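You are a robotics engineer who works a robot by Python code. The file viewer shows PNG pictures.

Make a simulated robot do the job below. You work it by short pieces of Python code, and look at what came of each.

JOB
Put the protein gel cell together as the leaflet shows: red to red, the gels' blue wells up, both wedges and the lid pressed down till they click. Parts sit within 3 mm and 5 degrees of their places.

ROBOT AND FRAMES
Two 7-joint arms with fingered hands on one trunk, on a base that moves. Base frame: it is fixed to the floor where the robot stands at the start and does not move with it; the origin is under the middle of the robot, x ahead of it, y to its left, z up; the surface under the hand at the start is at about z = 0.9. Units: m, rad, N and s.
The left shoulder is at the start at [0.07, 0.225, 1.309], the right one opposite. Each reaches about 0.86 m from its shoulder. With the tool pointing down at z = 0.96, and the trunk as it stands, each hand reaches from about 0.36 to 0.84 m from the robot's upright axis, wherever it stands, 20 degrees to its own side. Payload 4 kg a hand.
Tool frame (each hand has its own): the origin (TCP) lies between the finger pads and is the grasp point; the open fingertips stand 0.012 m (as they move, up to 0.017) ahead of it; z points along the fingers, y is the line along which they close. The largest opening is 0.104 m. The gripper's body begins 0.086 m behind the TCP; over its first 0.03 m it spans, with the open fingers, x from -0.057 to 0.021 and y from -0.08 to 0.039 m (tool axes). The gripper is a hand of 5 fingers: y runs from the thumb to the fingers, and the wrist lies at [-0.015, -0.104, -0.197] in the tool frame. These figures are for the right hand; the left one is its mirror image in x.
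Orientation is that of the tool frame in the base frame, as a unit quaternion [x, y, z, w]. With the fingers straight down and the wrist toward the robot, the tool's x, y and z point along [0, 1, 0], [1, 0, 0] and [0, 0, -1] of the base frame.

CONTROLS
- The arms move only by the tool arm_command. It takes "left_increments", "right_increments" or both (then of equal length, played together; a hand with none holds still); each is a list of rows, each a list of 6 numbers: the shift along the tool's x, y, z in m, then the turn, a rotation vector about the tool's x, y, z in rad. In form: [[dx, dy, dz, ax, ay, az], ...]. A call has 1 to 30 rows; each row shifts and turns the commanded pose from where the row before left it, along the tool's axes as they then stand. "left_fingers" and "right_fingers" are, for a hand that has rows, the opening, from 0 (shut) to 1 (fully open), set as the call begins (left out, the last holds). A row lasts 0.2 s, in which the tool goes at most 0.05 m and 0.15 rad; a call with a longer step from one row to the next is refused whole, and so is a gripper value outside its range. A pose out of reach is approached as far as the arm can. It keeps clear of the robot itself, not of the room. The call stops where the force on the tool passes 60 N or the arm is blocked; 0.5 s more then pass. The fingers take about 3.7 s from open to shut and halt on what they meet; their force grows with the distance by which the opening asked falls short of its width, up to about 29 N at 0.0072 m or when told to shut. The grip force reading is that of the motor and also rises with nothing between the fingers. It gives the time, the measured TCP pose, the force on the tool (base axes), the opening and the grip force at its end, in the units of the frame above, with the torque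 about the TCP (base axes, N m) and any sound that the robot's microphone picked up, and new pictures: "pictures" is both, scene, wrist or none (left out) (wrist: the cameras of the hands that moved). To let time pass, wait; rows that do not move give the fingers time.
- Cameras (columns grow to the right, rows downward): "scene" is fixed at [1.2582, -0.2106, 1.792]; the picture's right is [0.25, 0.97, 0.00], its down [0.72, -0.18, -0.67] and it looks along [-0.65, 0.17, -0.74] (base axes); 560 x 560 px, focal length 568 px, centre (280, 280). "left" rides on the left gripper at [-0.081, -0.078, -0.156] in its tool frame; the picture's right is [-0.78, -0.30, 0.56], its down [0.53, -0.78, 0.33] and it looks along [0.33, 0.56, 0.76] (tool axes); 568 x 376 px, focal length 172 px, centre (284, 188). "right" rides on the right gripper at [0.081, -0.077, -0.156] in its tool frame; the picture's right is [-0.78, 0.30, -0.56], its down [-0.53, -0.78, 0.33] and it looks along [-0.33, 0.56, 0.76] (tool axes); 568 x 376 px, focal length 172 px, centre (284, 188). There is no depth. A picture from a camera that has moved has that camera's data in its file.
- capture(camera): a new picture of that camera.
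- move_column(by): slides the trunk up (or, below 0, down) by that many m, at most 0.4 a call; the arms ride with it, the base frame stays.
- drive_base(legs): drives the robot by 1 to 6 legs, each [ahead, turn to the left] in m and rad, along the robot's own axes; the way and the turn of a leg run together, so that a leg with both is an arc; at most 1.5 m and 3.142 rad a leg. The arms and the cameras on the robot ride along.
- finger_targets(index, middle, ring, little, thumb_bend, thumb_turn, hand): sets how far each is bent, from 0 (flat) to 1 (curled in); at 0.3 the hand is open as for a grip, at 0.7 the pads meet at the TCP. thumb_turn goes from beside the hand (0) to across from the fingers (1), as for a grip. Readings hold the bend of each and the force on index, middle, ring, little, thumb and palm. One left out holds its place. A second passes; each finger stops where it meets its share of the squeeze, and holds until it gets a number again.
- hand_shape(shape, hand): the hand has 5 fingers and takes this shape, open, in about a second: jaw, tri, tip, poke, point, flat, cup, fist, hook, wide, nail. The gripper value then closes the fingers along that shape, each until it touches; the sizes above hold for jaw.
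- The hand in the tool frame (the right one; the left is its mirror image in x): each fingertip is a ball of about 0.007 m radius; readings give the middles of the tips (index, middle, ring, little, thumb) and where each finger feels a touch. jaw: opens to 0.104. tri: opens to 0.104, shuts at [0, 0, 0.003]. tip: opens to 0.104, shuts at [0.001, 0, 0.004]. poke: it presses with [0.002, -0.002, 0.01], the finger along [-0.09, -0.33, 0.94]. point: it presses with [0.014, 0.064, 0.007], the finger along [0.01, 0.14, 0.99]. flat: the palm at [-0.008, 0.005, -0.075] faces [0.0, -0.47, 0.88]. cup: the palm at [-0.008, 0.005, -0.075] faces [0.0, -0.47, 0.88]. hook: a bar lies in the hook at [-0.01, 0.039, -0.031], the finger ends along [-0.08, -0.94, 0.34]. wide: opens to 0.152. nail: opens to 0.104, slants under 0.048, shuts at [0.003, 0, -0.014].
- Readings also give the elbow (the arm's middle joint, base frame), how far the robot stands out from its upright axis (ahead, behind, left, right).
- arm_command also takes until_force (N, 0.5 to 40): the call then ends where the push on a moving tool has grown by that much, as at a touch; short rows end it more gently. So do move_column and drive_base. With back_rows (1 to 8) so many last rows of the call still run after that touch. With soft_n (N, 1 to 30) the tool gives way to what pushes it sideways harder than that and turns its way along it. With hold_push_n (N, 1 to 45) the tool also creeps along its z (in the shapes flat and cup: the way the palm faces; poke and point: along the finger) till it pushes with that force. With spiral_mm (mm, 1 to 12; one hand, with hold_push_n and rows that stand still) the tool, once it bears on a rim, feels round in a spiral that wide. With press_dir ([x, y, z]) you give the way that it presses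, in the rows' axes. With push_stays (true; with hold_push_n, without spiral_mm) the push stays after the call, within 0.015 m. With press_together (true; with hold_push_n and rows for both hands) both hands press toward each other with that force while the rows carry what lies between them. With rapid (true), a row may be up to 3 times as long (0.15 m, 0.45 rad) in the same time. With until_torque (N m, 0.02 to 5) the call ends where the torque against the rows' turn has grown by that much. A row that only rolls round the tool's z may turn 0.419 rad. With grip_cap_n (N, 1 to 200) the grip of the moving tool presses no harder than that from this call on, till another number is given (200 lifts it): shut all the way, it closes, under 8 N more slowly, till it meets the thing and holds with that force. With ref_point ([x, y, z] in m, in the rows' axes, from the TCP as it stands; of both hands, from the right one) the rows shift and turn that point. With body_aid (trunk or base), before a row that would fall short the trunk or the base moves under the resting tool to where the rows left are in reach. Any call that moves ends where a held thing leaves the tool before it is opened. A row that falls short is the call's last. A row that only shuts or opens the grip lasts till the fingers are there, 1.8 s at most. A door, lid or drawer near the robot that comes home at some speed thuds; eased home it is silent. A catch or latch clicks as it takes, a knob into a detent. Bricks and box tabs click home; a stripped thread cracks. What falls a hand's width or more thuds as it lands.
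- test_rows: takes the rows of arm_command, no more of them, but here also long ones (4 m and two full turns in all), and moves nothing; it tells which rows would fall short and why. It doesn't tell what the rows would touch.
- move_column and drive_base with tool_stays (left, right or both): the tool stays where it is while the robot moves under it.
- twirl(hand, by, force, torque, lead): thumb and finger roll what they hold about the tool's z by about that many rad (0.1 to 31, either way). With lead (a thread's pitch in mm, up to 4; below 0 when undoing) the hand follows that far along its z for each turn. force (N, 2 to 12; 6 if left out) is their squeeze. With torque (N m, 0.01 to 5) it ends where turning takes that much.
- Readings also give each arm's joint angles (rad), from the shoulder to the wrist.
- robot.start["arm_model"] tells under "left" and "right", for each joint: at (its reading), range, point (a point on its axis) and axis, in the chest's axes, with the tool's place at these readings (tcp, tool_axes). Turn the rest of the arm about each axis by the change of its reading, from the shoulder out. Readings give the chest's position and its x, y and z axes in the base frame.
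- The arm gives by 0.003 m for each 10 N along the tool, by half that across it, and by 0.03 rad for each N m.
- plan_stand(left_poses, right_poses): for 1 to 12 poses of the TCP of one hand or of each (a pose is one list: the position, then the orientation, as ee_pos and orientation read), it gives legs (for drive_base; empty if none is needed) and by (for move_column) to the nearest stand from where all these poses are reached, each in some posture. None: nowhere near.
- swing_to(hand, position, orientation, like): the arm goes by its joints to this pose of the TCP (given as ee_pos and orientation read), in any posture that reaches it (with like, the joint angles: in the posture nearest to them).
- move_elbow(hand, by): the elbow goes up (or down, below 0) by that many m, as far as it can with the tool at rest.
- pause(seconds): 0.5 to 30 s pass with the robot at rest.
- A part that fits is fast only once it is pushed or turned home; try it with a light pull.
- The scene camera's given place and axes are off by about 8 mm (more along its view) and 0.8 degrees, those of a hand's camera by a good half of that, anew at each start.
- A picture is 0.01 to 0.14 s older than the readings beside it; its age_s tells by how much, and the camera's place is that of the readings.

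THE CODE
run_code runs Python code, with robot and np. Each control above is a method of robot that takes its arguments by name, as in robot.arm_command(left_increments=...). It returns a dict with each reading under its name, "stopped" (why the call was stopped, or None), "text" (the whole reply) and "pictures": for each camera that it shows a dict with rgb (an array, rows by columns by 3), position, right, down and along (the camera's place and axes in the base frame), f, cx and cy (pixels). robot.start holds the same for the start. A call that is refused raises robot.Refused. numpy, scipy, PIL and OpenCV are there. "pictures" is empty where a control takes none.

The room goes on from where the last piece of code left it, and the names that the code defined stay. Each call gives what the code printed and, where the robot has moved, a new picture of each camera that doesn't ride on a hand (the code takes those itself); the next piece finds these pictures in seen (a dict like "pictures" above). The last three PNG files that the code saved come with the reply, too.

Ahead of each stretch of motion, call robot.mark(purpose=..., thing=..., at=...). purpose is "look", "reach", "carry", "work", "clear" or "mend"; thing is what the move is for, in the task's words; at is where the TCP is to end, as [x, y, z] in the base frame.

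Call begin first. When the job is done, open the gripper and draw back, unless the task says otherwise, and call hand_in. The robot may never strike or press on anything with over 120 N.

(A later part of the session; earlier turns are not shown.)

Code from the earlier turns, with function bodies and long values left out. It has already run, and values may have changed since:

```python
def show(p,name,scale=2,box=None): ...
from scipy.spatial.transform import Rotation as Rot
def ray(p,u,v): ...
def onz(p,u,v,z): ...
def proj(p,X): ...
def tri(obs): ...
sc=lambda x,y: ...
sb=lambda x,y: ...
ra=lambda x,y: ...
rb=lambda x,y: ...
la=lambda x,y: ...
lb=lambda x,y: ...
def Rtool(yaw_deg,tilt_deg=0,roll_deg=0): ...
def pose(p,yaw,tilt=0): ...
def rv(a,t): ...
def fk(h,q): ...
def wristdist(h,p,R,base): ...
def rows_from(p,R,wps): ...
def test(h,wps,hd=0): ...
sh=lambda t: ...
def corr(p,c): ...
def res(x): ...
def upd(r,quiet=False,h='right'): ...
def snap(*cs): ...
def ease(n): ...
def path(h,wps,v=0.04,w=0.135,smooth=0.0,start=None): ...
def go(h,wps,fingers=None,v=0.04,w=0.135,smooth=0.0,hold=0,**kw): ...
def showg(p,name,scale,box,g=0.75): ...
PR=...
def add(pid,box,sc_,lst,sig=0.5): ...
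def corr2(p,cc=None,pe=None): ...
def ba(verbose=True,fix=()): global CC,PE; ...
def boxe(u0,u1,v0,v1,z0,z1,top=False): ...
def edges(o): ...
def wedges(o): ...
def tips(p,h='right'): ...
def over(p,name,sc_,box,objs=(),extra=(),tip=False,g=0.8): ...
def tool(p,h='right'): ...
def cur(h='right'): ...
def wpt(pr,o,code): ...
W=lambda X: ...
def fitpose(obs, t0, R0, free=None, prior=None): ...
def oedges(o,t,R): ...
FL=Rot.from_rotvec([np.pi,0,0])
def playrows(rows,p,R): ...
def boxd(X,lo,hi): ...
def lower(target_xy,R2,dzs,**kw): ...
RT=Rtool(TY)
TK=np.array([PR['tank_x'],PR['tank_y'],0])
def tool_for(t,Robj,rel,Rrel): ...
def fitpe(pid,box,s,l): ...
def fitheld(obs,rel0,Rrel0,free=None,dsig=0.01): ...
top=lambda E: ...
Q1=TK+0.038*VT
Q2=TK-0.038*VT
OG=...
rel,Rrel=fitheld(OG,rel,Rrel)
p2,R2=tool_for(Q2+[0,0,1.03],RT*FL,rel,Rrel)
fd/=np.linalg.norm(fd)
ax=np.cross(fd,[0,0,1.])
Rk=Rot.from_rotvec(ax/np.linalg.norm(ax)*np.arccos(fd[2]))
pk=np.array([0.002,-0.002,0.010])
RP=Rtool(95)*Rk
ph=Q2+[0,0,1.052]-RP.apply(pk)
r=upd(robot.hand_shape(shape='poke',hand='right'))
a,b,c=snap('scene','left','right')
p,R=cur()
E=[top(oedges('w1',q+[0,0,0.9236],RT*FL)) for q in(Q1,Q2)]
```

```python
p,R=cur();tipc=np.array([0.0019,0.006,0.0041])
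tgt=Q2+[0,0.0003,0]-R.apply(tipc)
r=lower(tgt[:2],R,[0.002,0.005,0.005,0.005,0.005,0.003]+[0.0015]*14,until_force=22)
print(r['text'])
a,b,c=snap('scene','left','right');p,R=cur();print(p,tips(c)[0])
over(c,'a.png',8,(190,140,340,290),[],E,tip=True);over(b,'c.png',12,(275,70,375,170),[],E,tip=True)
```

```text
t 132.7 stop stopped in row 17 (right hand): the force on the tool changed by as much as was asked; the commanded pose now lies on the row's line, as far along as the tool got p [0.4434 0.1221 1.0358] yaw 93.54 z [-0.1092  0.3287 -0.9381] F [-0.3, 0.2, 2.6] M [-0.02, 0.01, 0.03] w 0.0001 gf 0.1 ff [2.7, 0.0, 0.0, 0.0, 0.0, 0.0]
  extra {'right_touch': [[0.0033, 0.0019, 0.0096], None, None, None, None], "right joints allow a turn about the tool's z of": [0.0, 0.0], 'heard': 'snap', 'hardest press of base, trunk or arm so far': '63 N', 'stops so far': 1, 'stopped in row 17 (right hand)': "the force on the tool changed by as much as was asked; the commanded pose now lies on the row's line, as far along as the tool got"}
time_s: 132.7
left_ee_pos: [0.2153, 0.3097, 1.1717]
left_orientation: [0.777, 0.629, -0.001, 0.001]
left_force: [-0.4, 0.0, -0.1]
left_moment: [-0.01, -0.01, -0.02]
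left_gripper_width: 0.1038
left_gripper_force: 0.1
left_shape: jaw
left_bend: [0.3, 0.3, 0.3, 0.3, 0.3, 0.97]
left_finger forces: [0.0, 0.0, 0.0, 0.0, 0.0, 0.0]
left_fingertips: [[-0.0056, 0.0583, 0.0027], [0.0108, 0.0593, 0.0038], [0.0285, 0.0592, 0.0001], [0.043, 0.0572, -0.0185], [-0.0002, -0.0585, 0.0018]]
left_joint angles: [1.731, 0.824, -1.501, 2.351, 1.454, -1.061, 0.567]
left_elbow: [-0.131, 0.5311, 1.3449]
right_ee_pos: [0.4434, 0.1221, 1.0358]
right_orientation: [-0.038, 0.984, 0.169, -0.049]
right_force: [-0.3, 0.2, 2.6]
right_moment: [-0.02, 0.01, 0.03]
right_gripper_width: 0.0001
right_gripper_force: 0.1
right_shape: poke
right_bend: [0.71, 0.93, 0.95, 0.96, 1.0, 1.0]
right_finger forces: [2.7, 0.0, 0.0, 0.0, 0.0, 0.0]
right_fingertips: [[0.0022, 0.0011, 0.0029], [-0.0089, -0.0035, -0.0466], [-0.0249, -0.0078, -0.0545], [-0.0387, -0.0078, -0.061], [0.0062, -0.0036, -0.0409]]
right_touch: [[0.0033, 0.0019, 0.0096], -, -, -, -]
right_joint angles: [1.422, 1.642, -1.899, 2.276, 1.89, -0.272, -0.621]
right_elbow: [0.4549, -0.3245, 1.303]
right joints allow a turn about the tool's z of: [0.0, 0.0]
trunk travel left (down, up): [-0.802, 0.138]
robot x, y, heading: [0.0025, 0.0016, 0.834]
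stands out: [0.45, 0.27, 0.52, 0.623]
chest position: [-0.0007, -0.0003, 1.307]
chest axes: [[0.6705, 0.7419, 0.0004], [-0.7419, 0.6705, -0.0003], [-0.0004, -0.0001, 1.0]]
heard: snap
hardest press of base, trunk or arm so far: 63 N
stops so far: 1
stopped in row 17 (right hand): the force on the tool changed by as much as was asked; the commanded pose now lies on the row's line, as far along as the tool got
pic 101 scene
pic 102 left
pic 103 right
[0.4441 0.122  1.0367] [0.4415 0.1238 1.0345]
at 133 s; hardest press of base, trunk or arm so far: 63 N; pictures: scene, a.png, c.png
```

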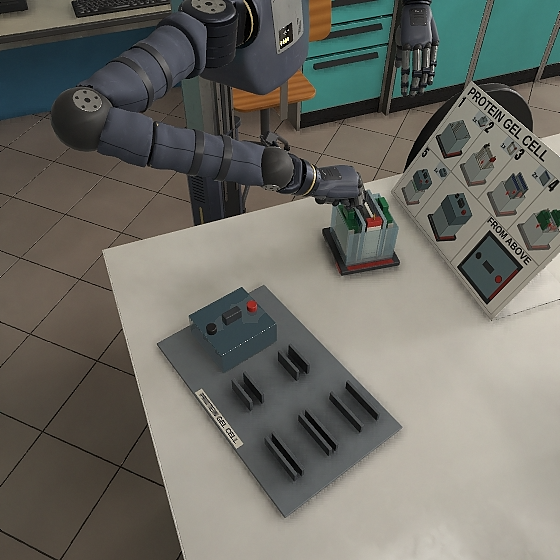

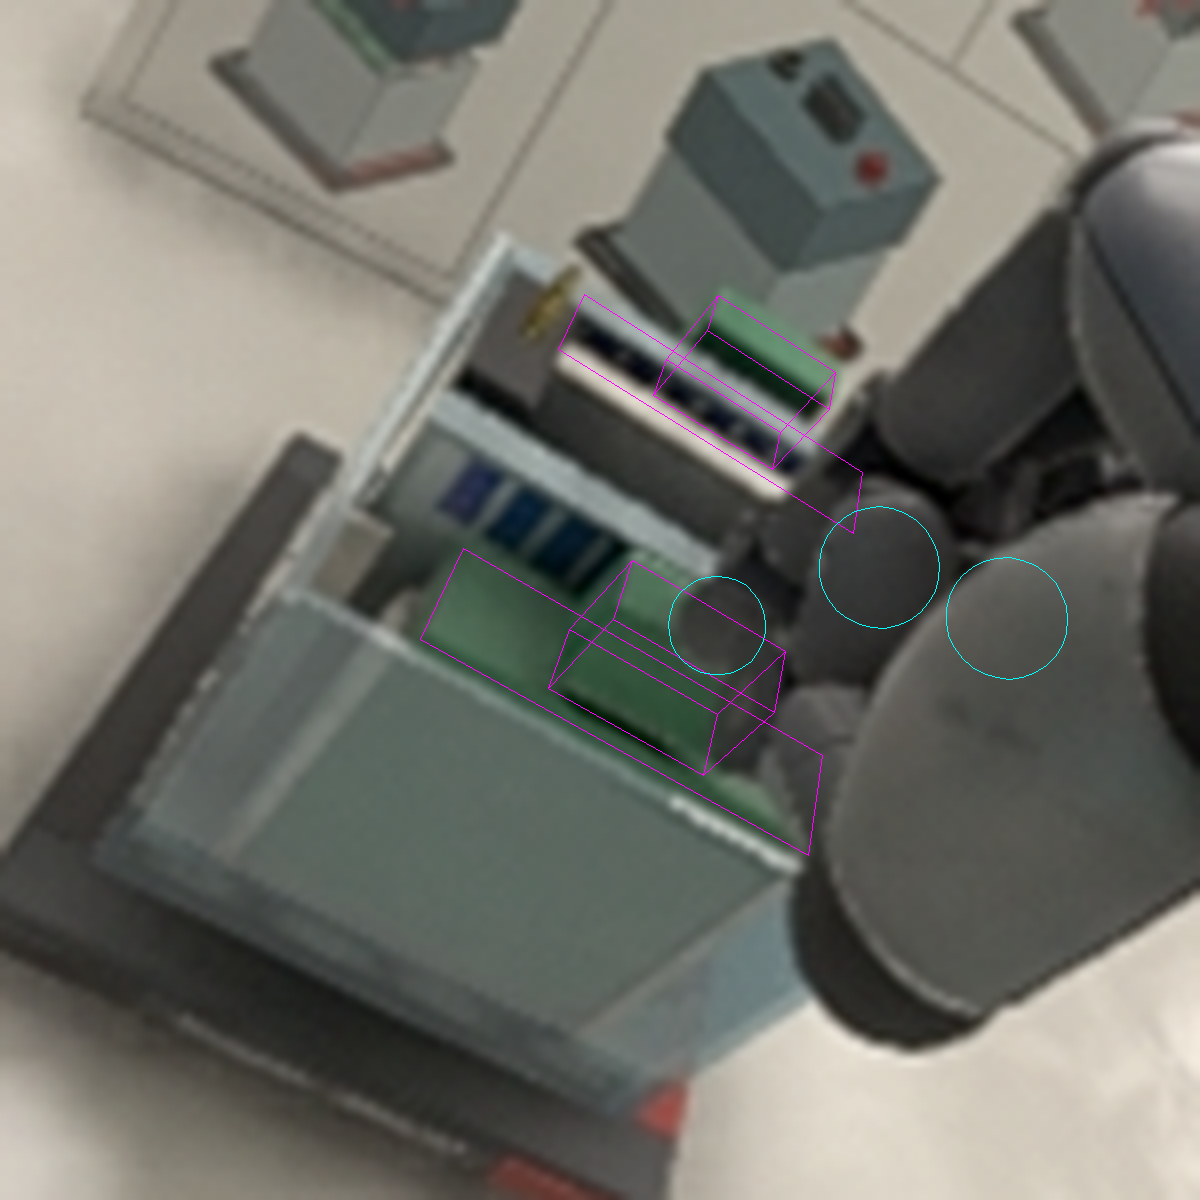

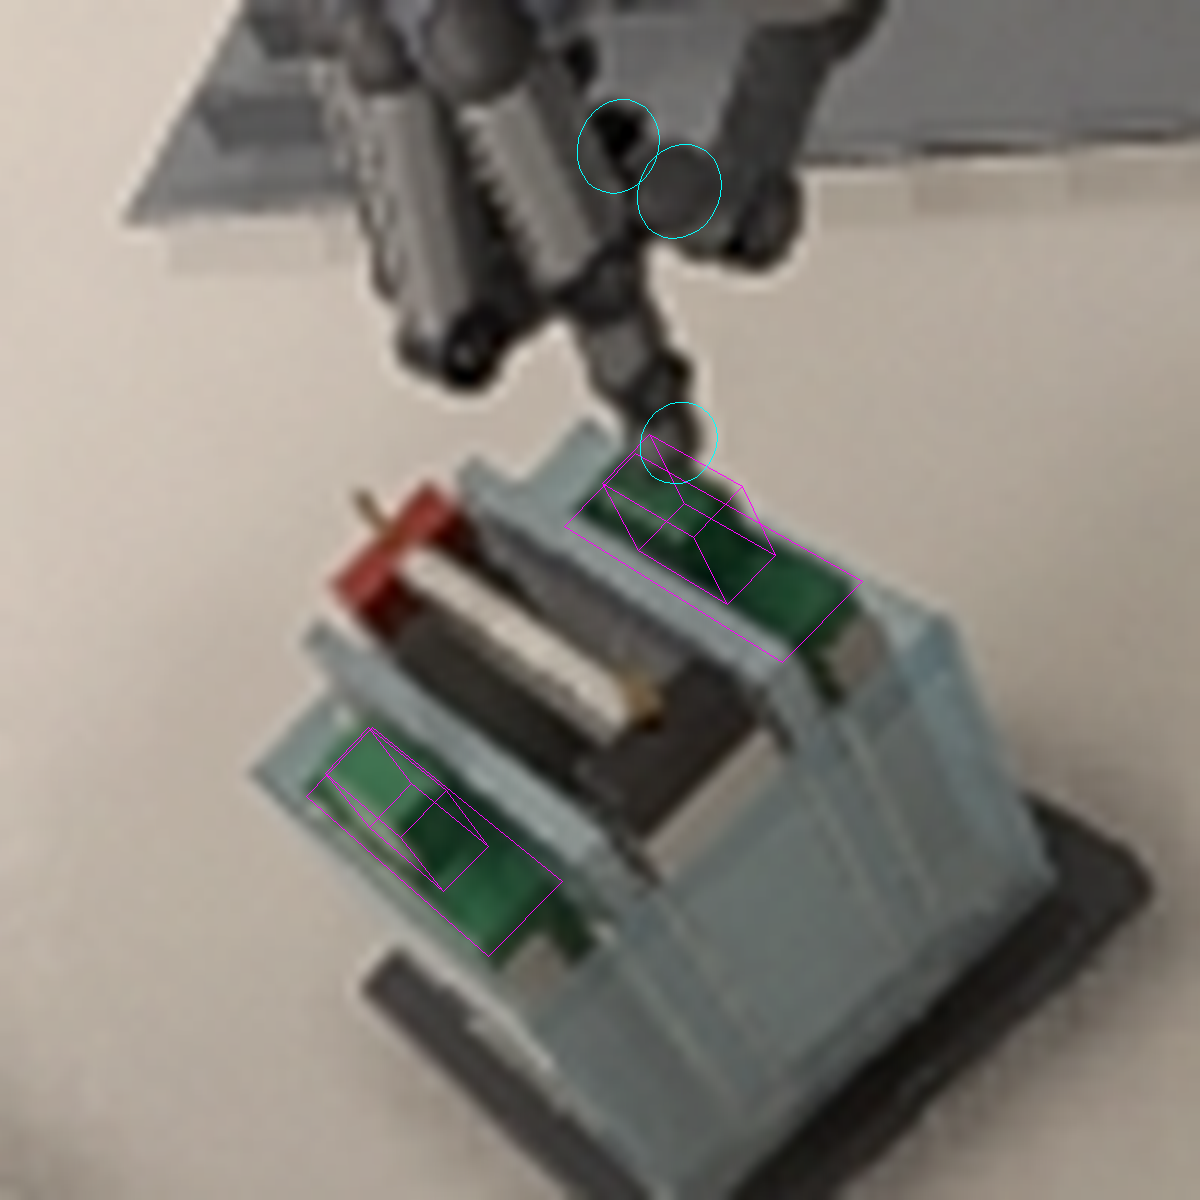

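```python
p,R=cur();tipc=np.array([0.0022,0.0015,0.003])
tgt=Q1+[0,-0.0005,1.0405]-R.apply(tipc)
robot.mark(purpose='work',thing='first wedge',at=[float(tgt[0]),float(tgt[1]),1.0365])
r=go('right',[(p+[0,0,0.022],R),(tgt+[0,0,0.016],R),(tgt,R)],v=0.016,smooth=0.6)
c,=snap('right');p,R=cur();print(tips(c)[0],Q1,r['right_fingertips'][0])
tgt=Q1+[0,-0.0005,0]-R.apply(tipc)
r=lower(tgt[:2],R,[0.0015]*18,until_force=22)
a,b,c=snap('scene','left','right');p,R=cur();print(p,tips(c)[0])
over(c,'a.png',8,(170,150,320,300),[],E,tip=True);over(b,'c.png',12,(275,70,375,170),[],E,tip=True)
```

```text
t 134.9 stop None p [0.4453 0.2027 1.0388] yaw 93.79 z [-0.1218  0.3239 -0.9382] F [0.1, 0.8, -0.9] M [-0.02, 0.02, 0.0] w 0.0001 gf 0.1 ff [0.0, 0.0, 0.1, 0.0, 0.0, 0.0]
  extra {"right joints allow a turn about the tool's z of": [0.0, 0.0], 'hardest press of base, trunk or arm so far': '63 N', 'stops so far': 1}
pic 104 right
[0.4414 0.2003 1.0361] [0.4419 0.2039 0.    ] [0.0027, 0.0003, 0.0031]
t 137.9 stop stopped in row 12 (right hand): the force on the tool changed by as much as was asked; the commanded pose now lies on the row's line, as far along as the tool got p [0.4426 0.2042 1.0349] yaw 93.61 z [-0.1136  0.3323 -0.9363] F [0.8, -0.2, 1.5] M [0.0, -0.02, 0.01] w 0.0001 gf 0.1 ff [1.5, 0.0, 0.0, 0.1, 0.0, 0.1]
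  extra {'right_touch': [[0.001, 0.0007, 0.009], None, None, None, None], "right joints allow a turn about the tool's z of": [0.0, 0.0], 'heard': 'snap', 'hardest press of base, trunk or arm so far': '63 N', 'stops so far': 1, 'stopped in row 12 (right hand)': "the force on the tool changed by as much as was asked; the commanded pose now lies on the row's line, as far along as the tool got"}
pic 105 scene
pic 106 left
pic 107 right
[0.4443 0.2037 1.0366] [0.4419 0.2063 1.0339]
at 138 s; hardest press of base, trunk or arm so far: 63 N; pictures: scene, a.png, c.png
```

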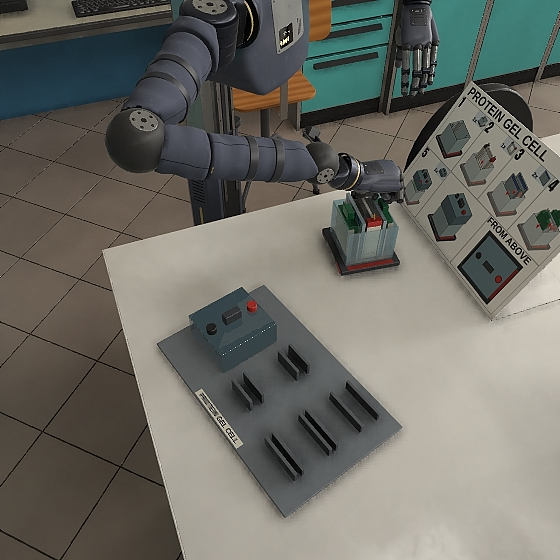

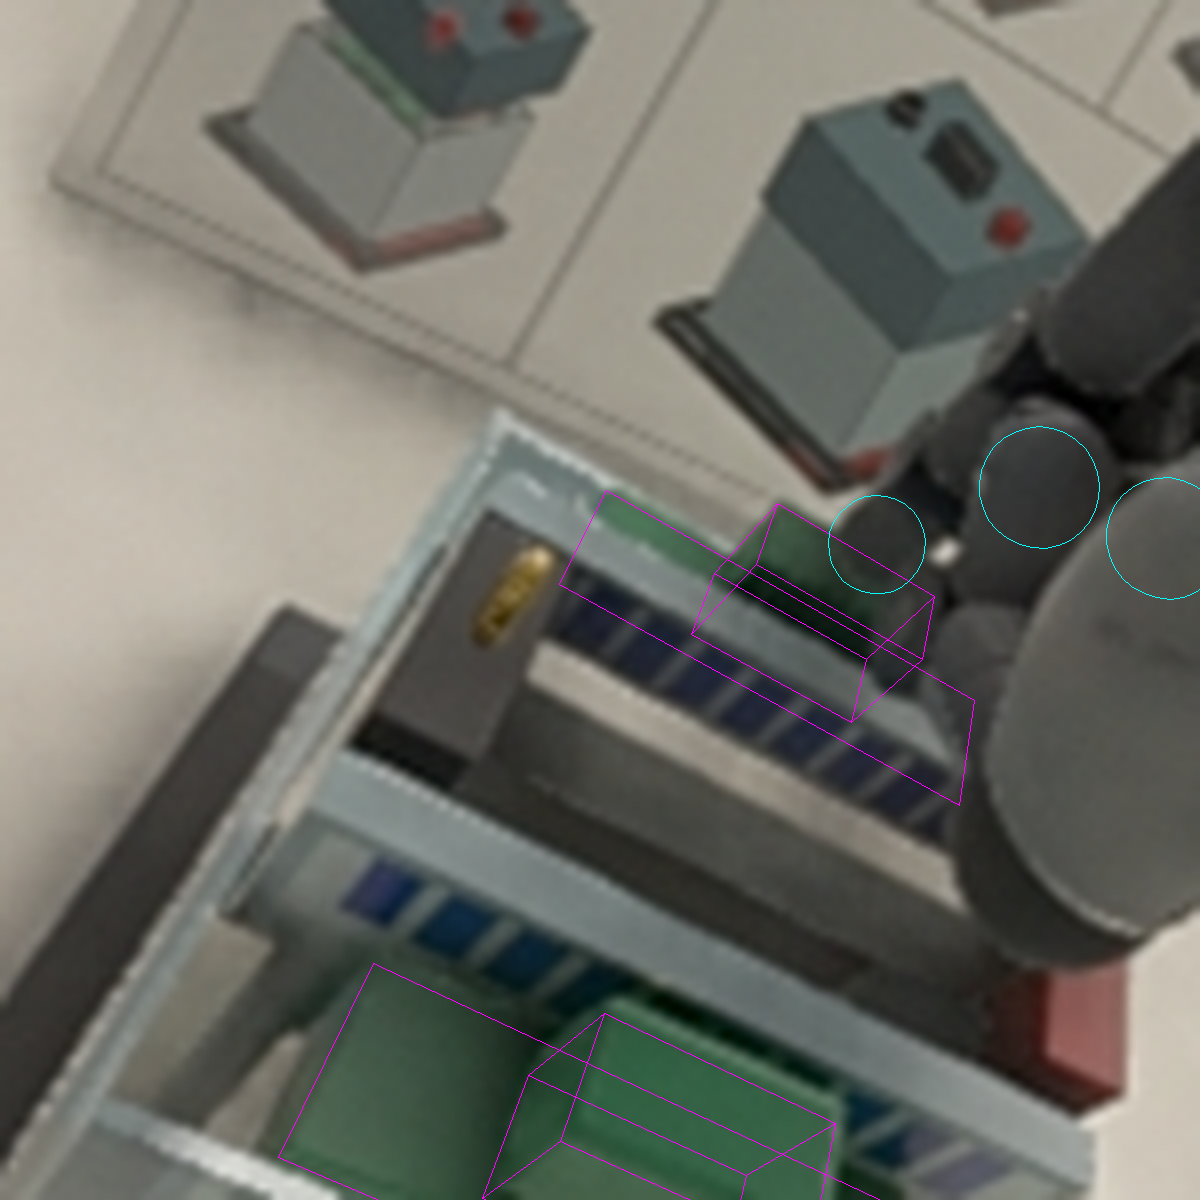

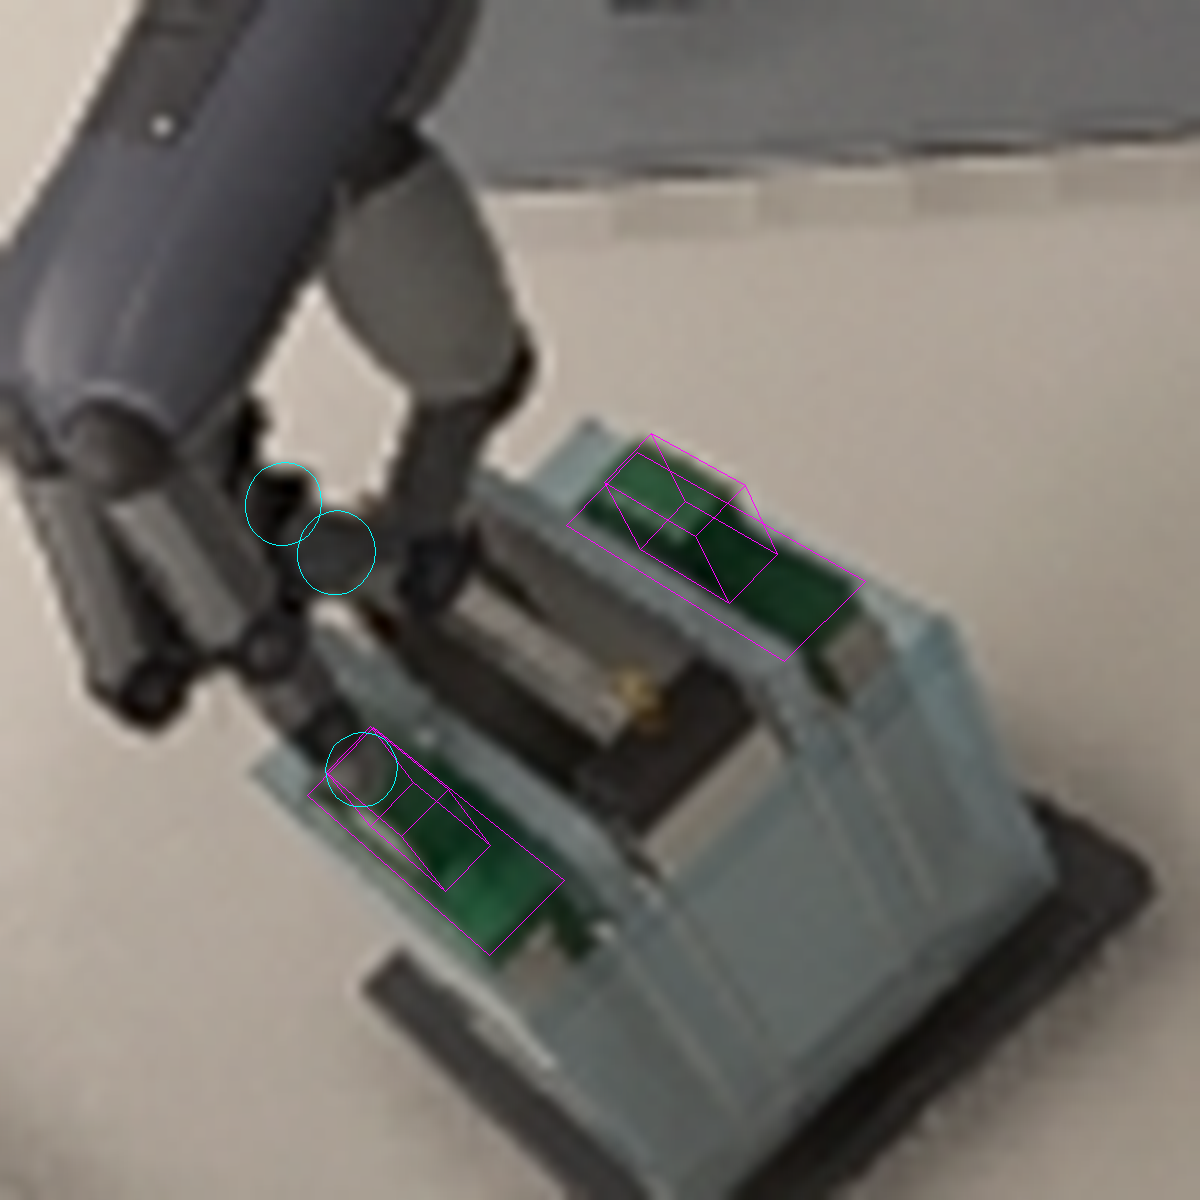

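```python
LY=180+np.degrees(PR['lid_a']);LG=np.array([PR['lid_x'],PR['lid_y'],0.979])
robot.mark(purpose='reach',thing='lid',at=[float(v) for v in LG])
p,R=cur()
r=go('right',[(p+[0,0,0.045],Rtool(98)*Rot.from_rotvec(Rk.as_rotvec()*0.6)),((p+LG)/2*[1,1,0]+[0,0,1.085],Rtool(150)),(LG+[0,0,0.055],Rtool(LY))],v=0.028,smooth=0.7)
if r:
    print(r['right_elbow'],r['right_joint angles'])
    r=upd(robot.hand_shape(shape='tri',hand='right'));print(r['right_fingertips'])
    a,b,c=snap('scene','left','right');p,R=cur();print(p,LG,'err tool',R.inv().apply(LG-p),(R.inv()*Rtool(LY)).as_rotvec())
    over(c,'a.png',6,(160,130,360,320),['lid'],tip=True);over(a,'b.png',11,(315,175,405,280));over(b,'c.png',12,(280,85,380,185))
```

```text
t 141.9 stop None p [ 0.6192 -0.1458  1.0391] yaw -156.43 z [-0.0021 -0.0106 -0.9999] F [-0.2, 0.1, -0.4] M [0.03, -0.02, -0.03] w 0.0001 gf 0.0 ff [0.0, 0.0, 0.0, 0.1, 0.0, 0.0]
  extra {"right joints allow a turn about the tool's z of": [2.793, -0.349], 'hardest press of base, trunk or arm so far': '63 N', 'stops so far': 1}
[0.4846, -0.2918, 1.2971] [1.365, 1.513, -1.571, 1.473, 1.822, -1.972, -2.73]
t 142.8 stop None p [ 0.6188 -0.1455  1.0392] yaw -156.43 z [-0.001  -0.0089 -1.    ] F [-0.2, -0.7, -0.3] M [0.01, 0.03, 0.01] w 0.0949 gf 0.0 ff [0.0, 0.1, 0.0, 0.0, 0.1, 0.0]
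  extra {'hardest press of base, trunk or arm so far': '63 N', 'stops so far': 1}
[[0.0082, 0.0566, 0.0041], [-0.0092, 0.0537, 0.0039], [-0.0249, -0.0078, -0.0545], [-0.037, -0.0076, -0.0615], [-0.0004, -0.0554, 0.002]]
pic 108 scene
pic 109 left
pic 110 right
[ 0.6204 -0.147   1.0401] [ 0.6195 -0.1457  0.979 ] err tool [-0.0021 -0.0002  0.0611] [ 0.0082 -0.0088 -0.0014]
at 143 s; hardest press of base, trunk or arm so far: 63 N; pictures: scene, a.png, b.png, c.png
```

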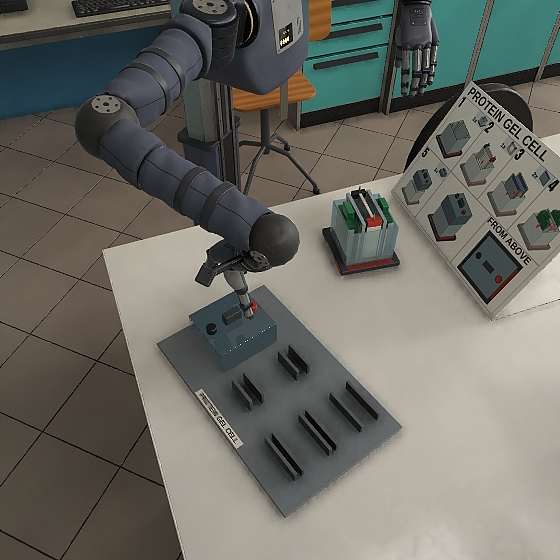

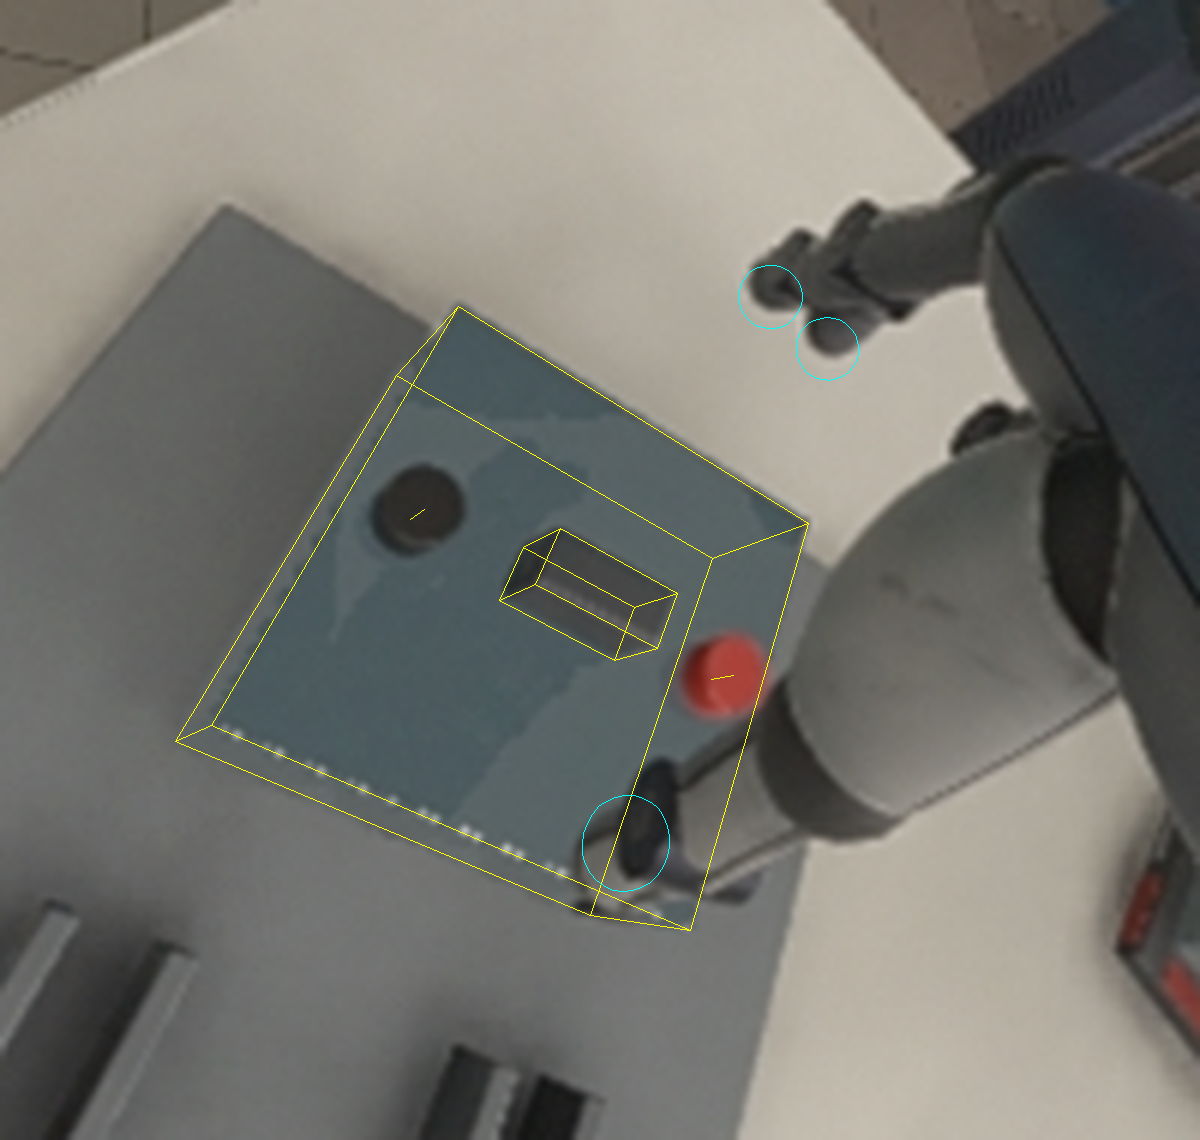

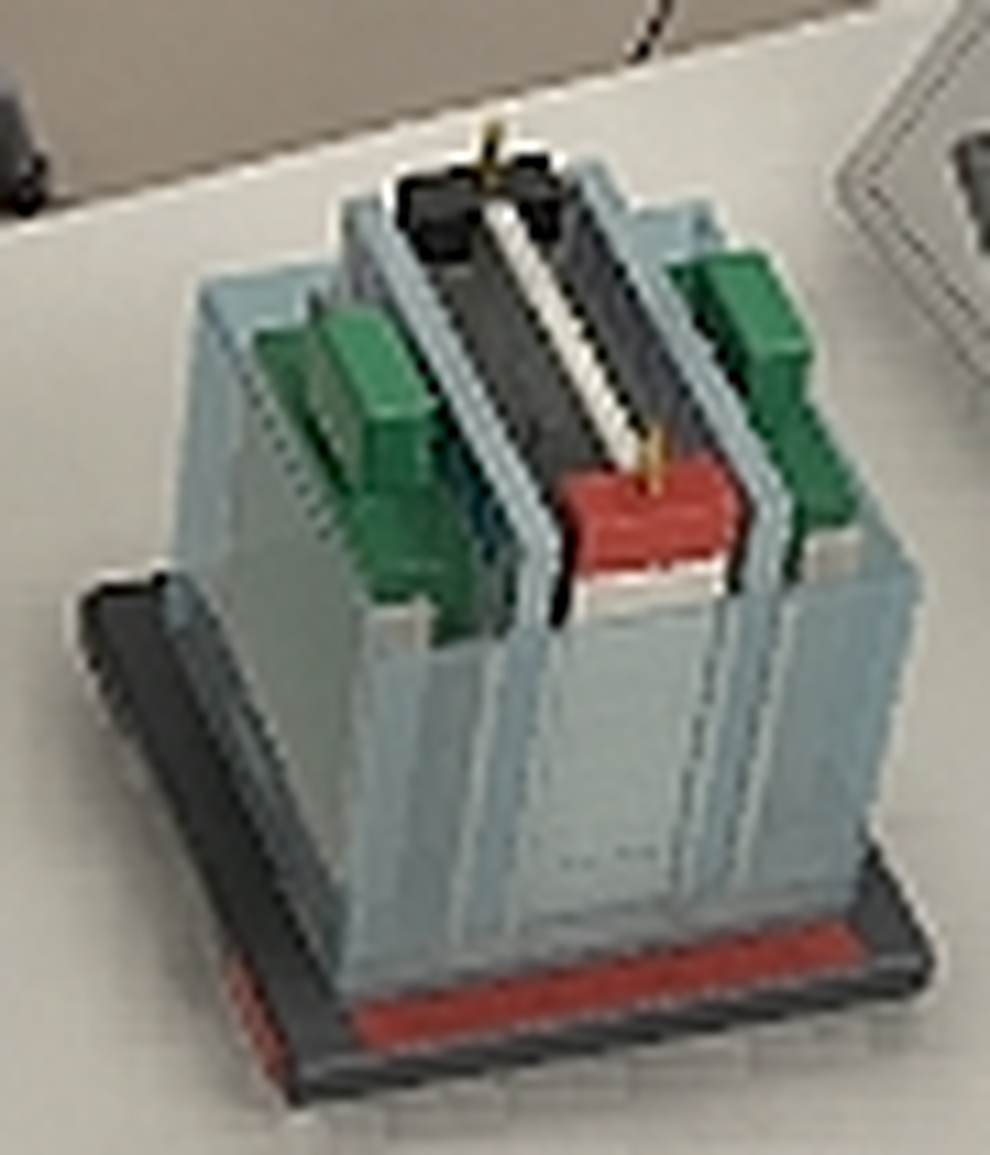

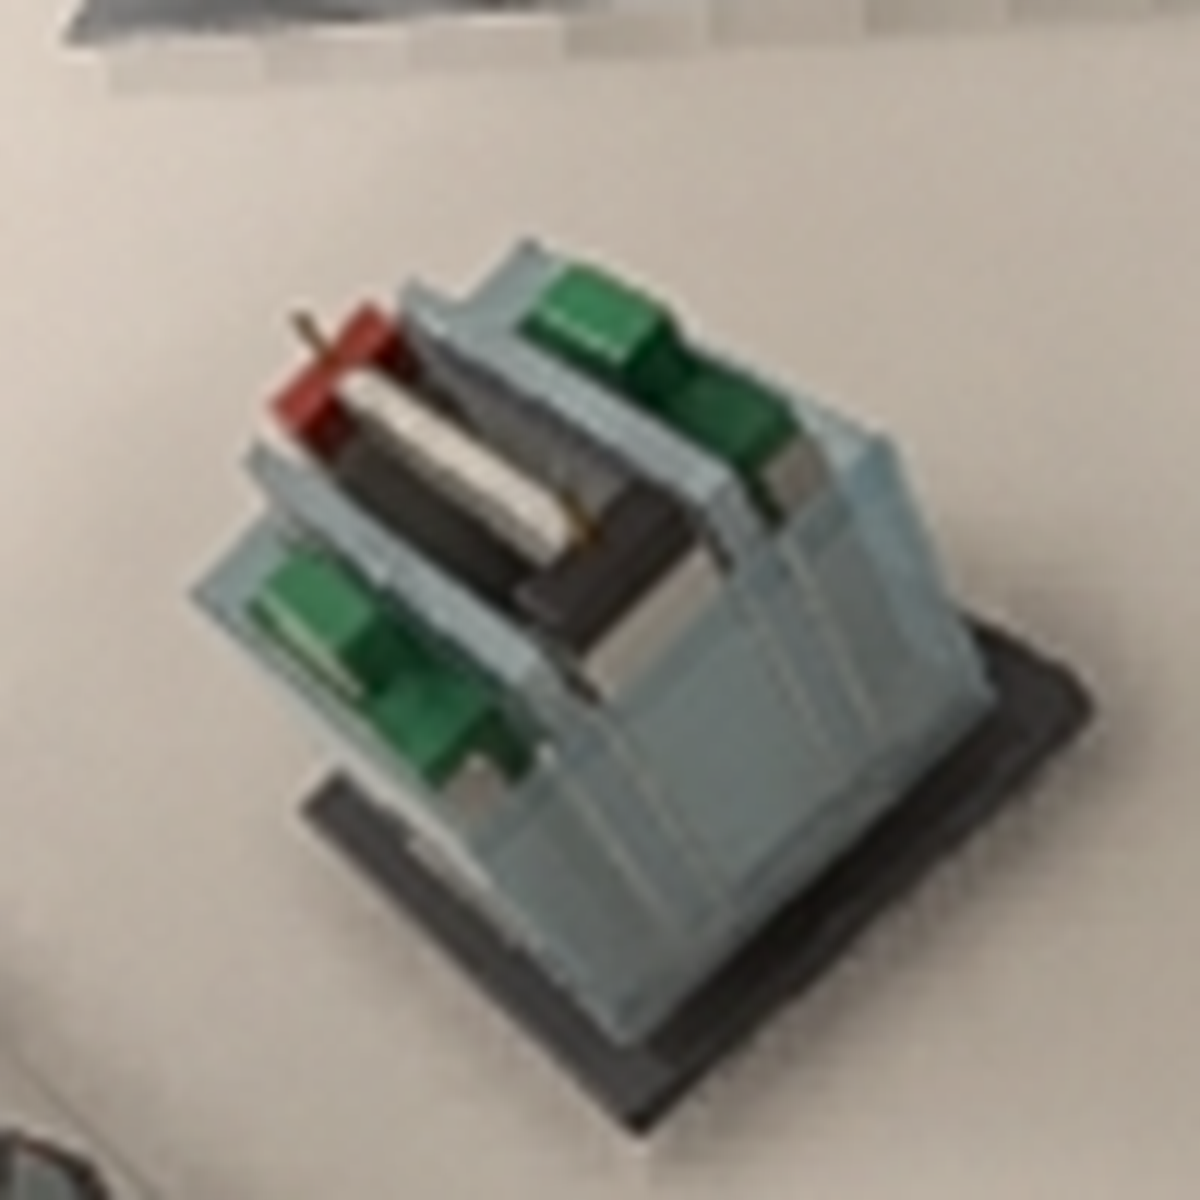

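```python
r=go('right',[(LG+[0,0,0.001],Rtool(LY))],v=0.005,fingers=0.3,until_force=4)
if r:
    print(r['right_joint angles'],r['right_fingertips'])
    a,c=snap('scene','right');p,R=cur();print(p,LG,'err tool',R.inv().apply(LG-p),(R.inv()*Rtool(LY)).as_rotvec())
    over(c,'a.png',6,(160,130,360,320),['lid'],tip=True)
```

```text
t 146.3 stop None p [ 0.6196 -0.1436  0.9757] yaw -156.59 z [-0.0005 -0.0044 -1.    ] F [-0.3, -0.3, 0.1] M [0.03, 0.01, -0.03] w 0.0297 gf 0.1 ff [0.0, 0.0, 0.1, 0.1, 0.1, 0.0]
  extra {"right joints allow a turn about the tool's z of": [3.491, -0.349], 'hardest press of base, trunk or arm so far': '63 N', 'stops so far': 1}
[1.244, 1.461, -1.625, 1.415, 1.822, -1.798, -2.782] [[0.0079, 0.0212, 0.0042], [-0.0087, 0.0228, 0.0035], [-0.0249, -0.0078, -0.0545], [-0.0357, -0.0082, -0.0612], [-0.0005, -0.0239, 0.0037]]
pic 111 scene
pic 112 right
[ 0.6192 -0.1467  0.9764] [ 0.6195 -0.1457  0.979 ] err tool [-0.0007 -0.0007 -0.0026] [ 0.0022 -0.0018 -0.001 ]
at 146 s; hardest press of base, trunk or arm so far: 63 N; pictures: scene, a.png
```

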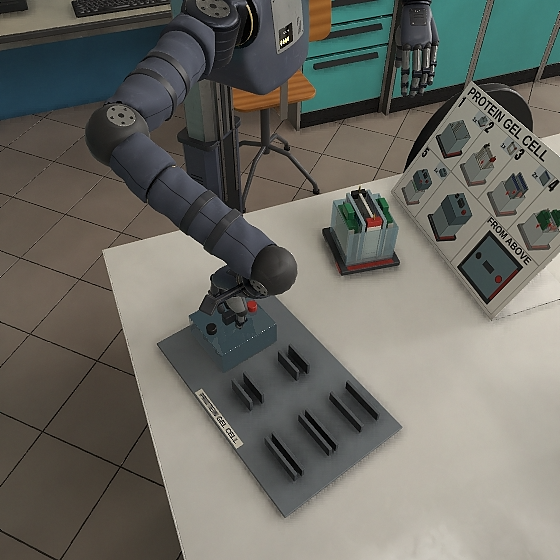

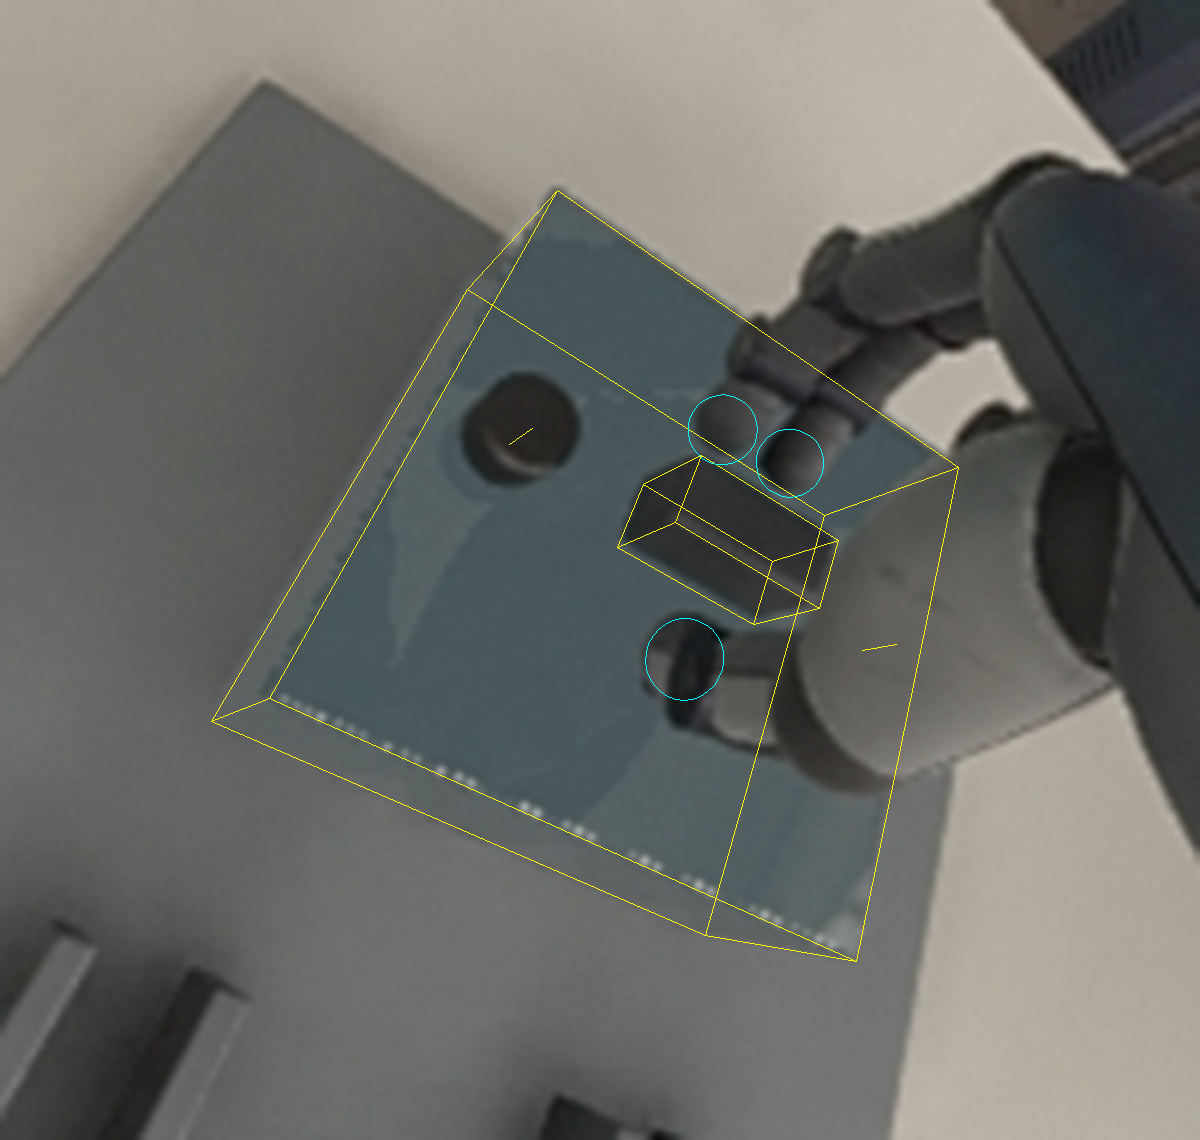

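```python
r=upd(robot.arm_command(right_increments=[[0.]*6],right_fingers=0,grip_cap_n=12));print(r['right_fingertips'])
c,=snap('right');p,R=cur();rel=R.inv().apply([PR['lid_x'],PR['lid_y'],PR['yz']]-p);Rrel=R.inv()*Rot.from_rotvec([0,0,PR['lid_a']]);print(rel)
RL=Rot.from_rotvec([0,0,PR['tank_a']-np.pi/2])
ff=r['right_finger forces']
if min(ff[0],ff[1])>2.5 and ff[4]>7:
    robot.mark(purpose='carry',thing='lid',at=[float(TK[0]),float(TK[1]),1.06])
    p2,R2=tool_for(TK+[0,0,1.034],RL,rel,Rrel)
    r=go('right',[(p+[0,0,0.04],R),(p+[-0.05,0.09,0.15],Rtool(165)),(p2+[0,0,0.035],R2),(p2,R2)],v=0.026,w=0.125,smooth=0.7)
    if r:
        print(r['right_elbow'],r['right_fingertips'])
        a,b,c=snap('scene','left','right');p,R=cur();print(p,p2)
        over(c,'a.png',7,(170,145,340,310),g=0.65);over(a,'b.png',9,(312,150,422,280),g=0.65);over(b,'c.png',10,(265,65,380,185),g=0.65)
```

```text
t 148.0 stop None p [ 0.6198 -0.1436  0.9758] yaw -156.49 z [-0.0022 -0.0033 -1.    ] F [-0.9, 0.9, -0.3] M [0.0, 0.03, -0.04] w 0.0143 gf 12.1 ff [4.6, 4.7, 0.1, 0.0, 9.5, 0.0]
  extra {'left_mean force': [0.15, -0.04, 0.0], 'right_mean force': [-0.28, 0.05, 0.08], 'right_touch': [[0.0095, 0.0084, 0.0028], [-0.0094, 0.0075, 0.0026], None, None, [-0.0004, -0.0082, 0.0023]], "right joints allow a turn about the tool's z of": [3.491, -0.349], 'hardest press of base, trunk or arm so far': '63 N', 'stops so far': 1}
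[[0.0096, 0.0127, 0.003], [-0.0097, 0.0132, 0.0031], [-0.0253, -0.0072, -0.06], [-0.0359, -0.0082, -0.0652], [0.0007, -0.013, 0.0015]]
pic 113 right
[-0.0009 -0.0006  0.0673]
t 152.7 stop None p [0.4389 0.1693 1.1013] yaw 90.92 z [ 0.006 -0.002 -1.   ] F [0.4, 0.3, -0.3] M [0.01, -0.03, 0.03] w 0.0142 gf 11.8 ff [4.6, 4.8, 0.0, 0.1, 9.4, 0.1]
  extra {'right_touch': [[0.0094, 0.0073, 0.0028], [-0.0091, 0.0081, 0.003], None, None, [0.0002, -0.0076, 0.0033]], "right joints allow a turn about the tool's z of": [2.269, -3.491], 'hardest press of base, trunk or arm so far': '63 N', 'stops so far': 1}
[0.5118, -0.2402, 1.2977] [[0.0096, 0.0127, 0.003], [-0.0097, 0.0132, 0.0031], [-0.025, -0.0043, -0.066], [-0.0372, -0.0064, -0.0707], [0.0007, -0.013, 0.0015]]
pic 114 scene
pic 115 left
pic 116 right
[0.4377 0.1679 1.1012] [0.4416 0.1664 1.1013]
at 153 s; hardest press of base, trunk or arm so far: 63 N; pictures: scene, a.png, b.png, c.png
```

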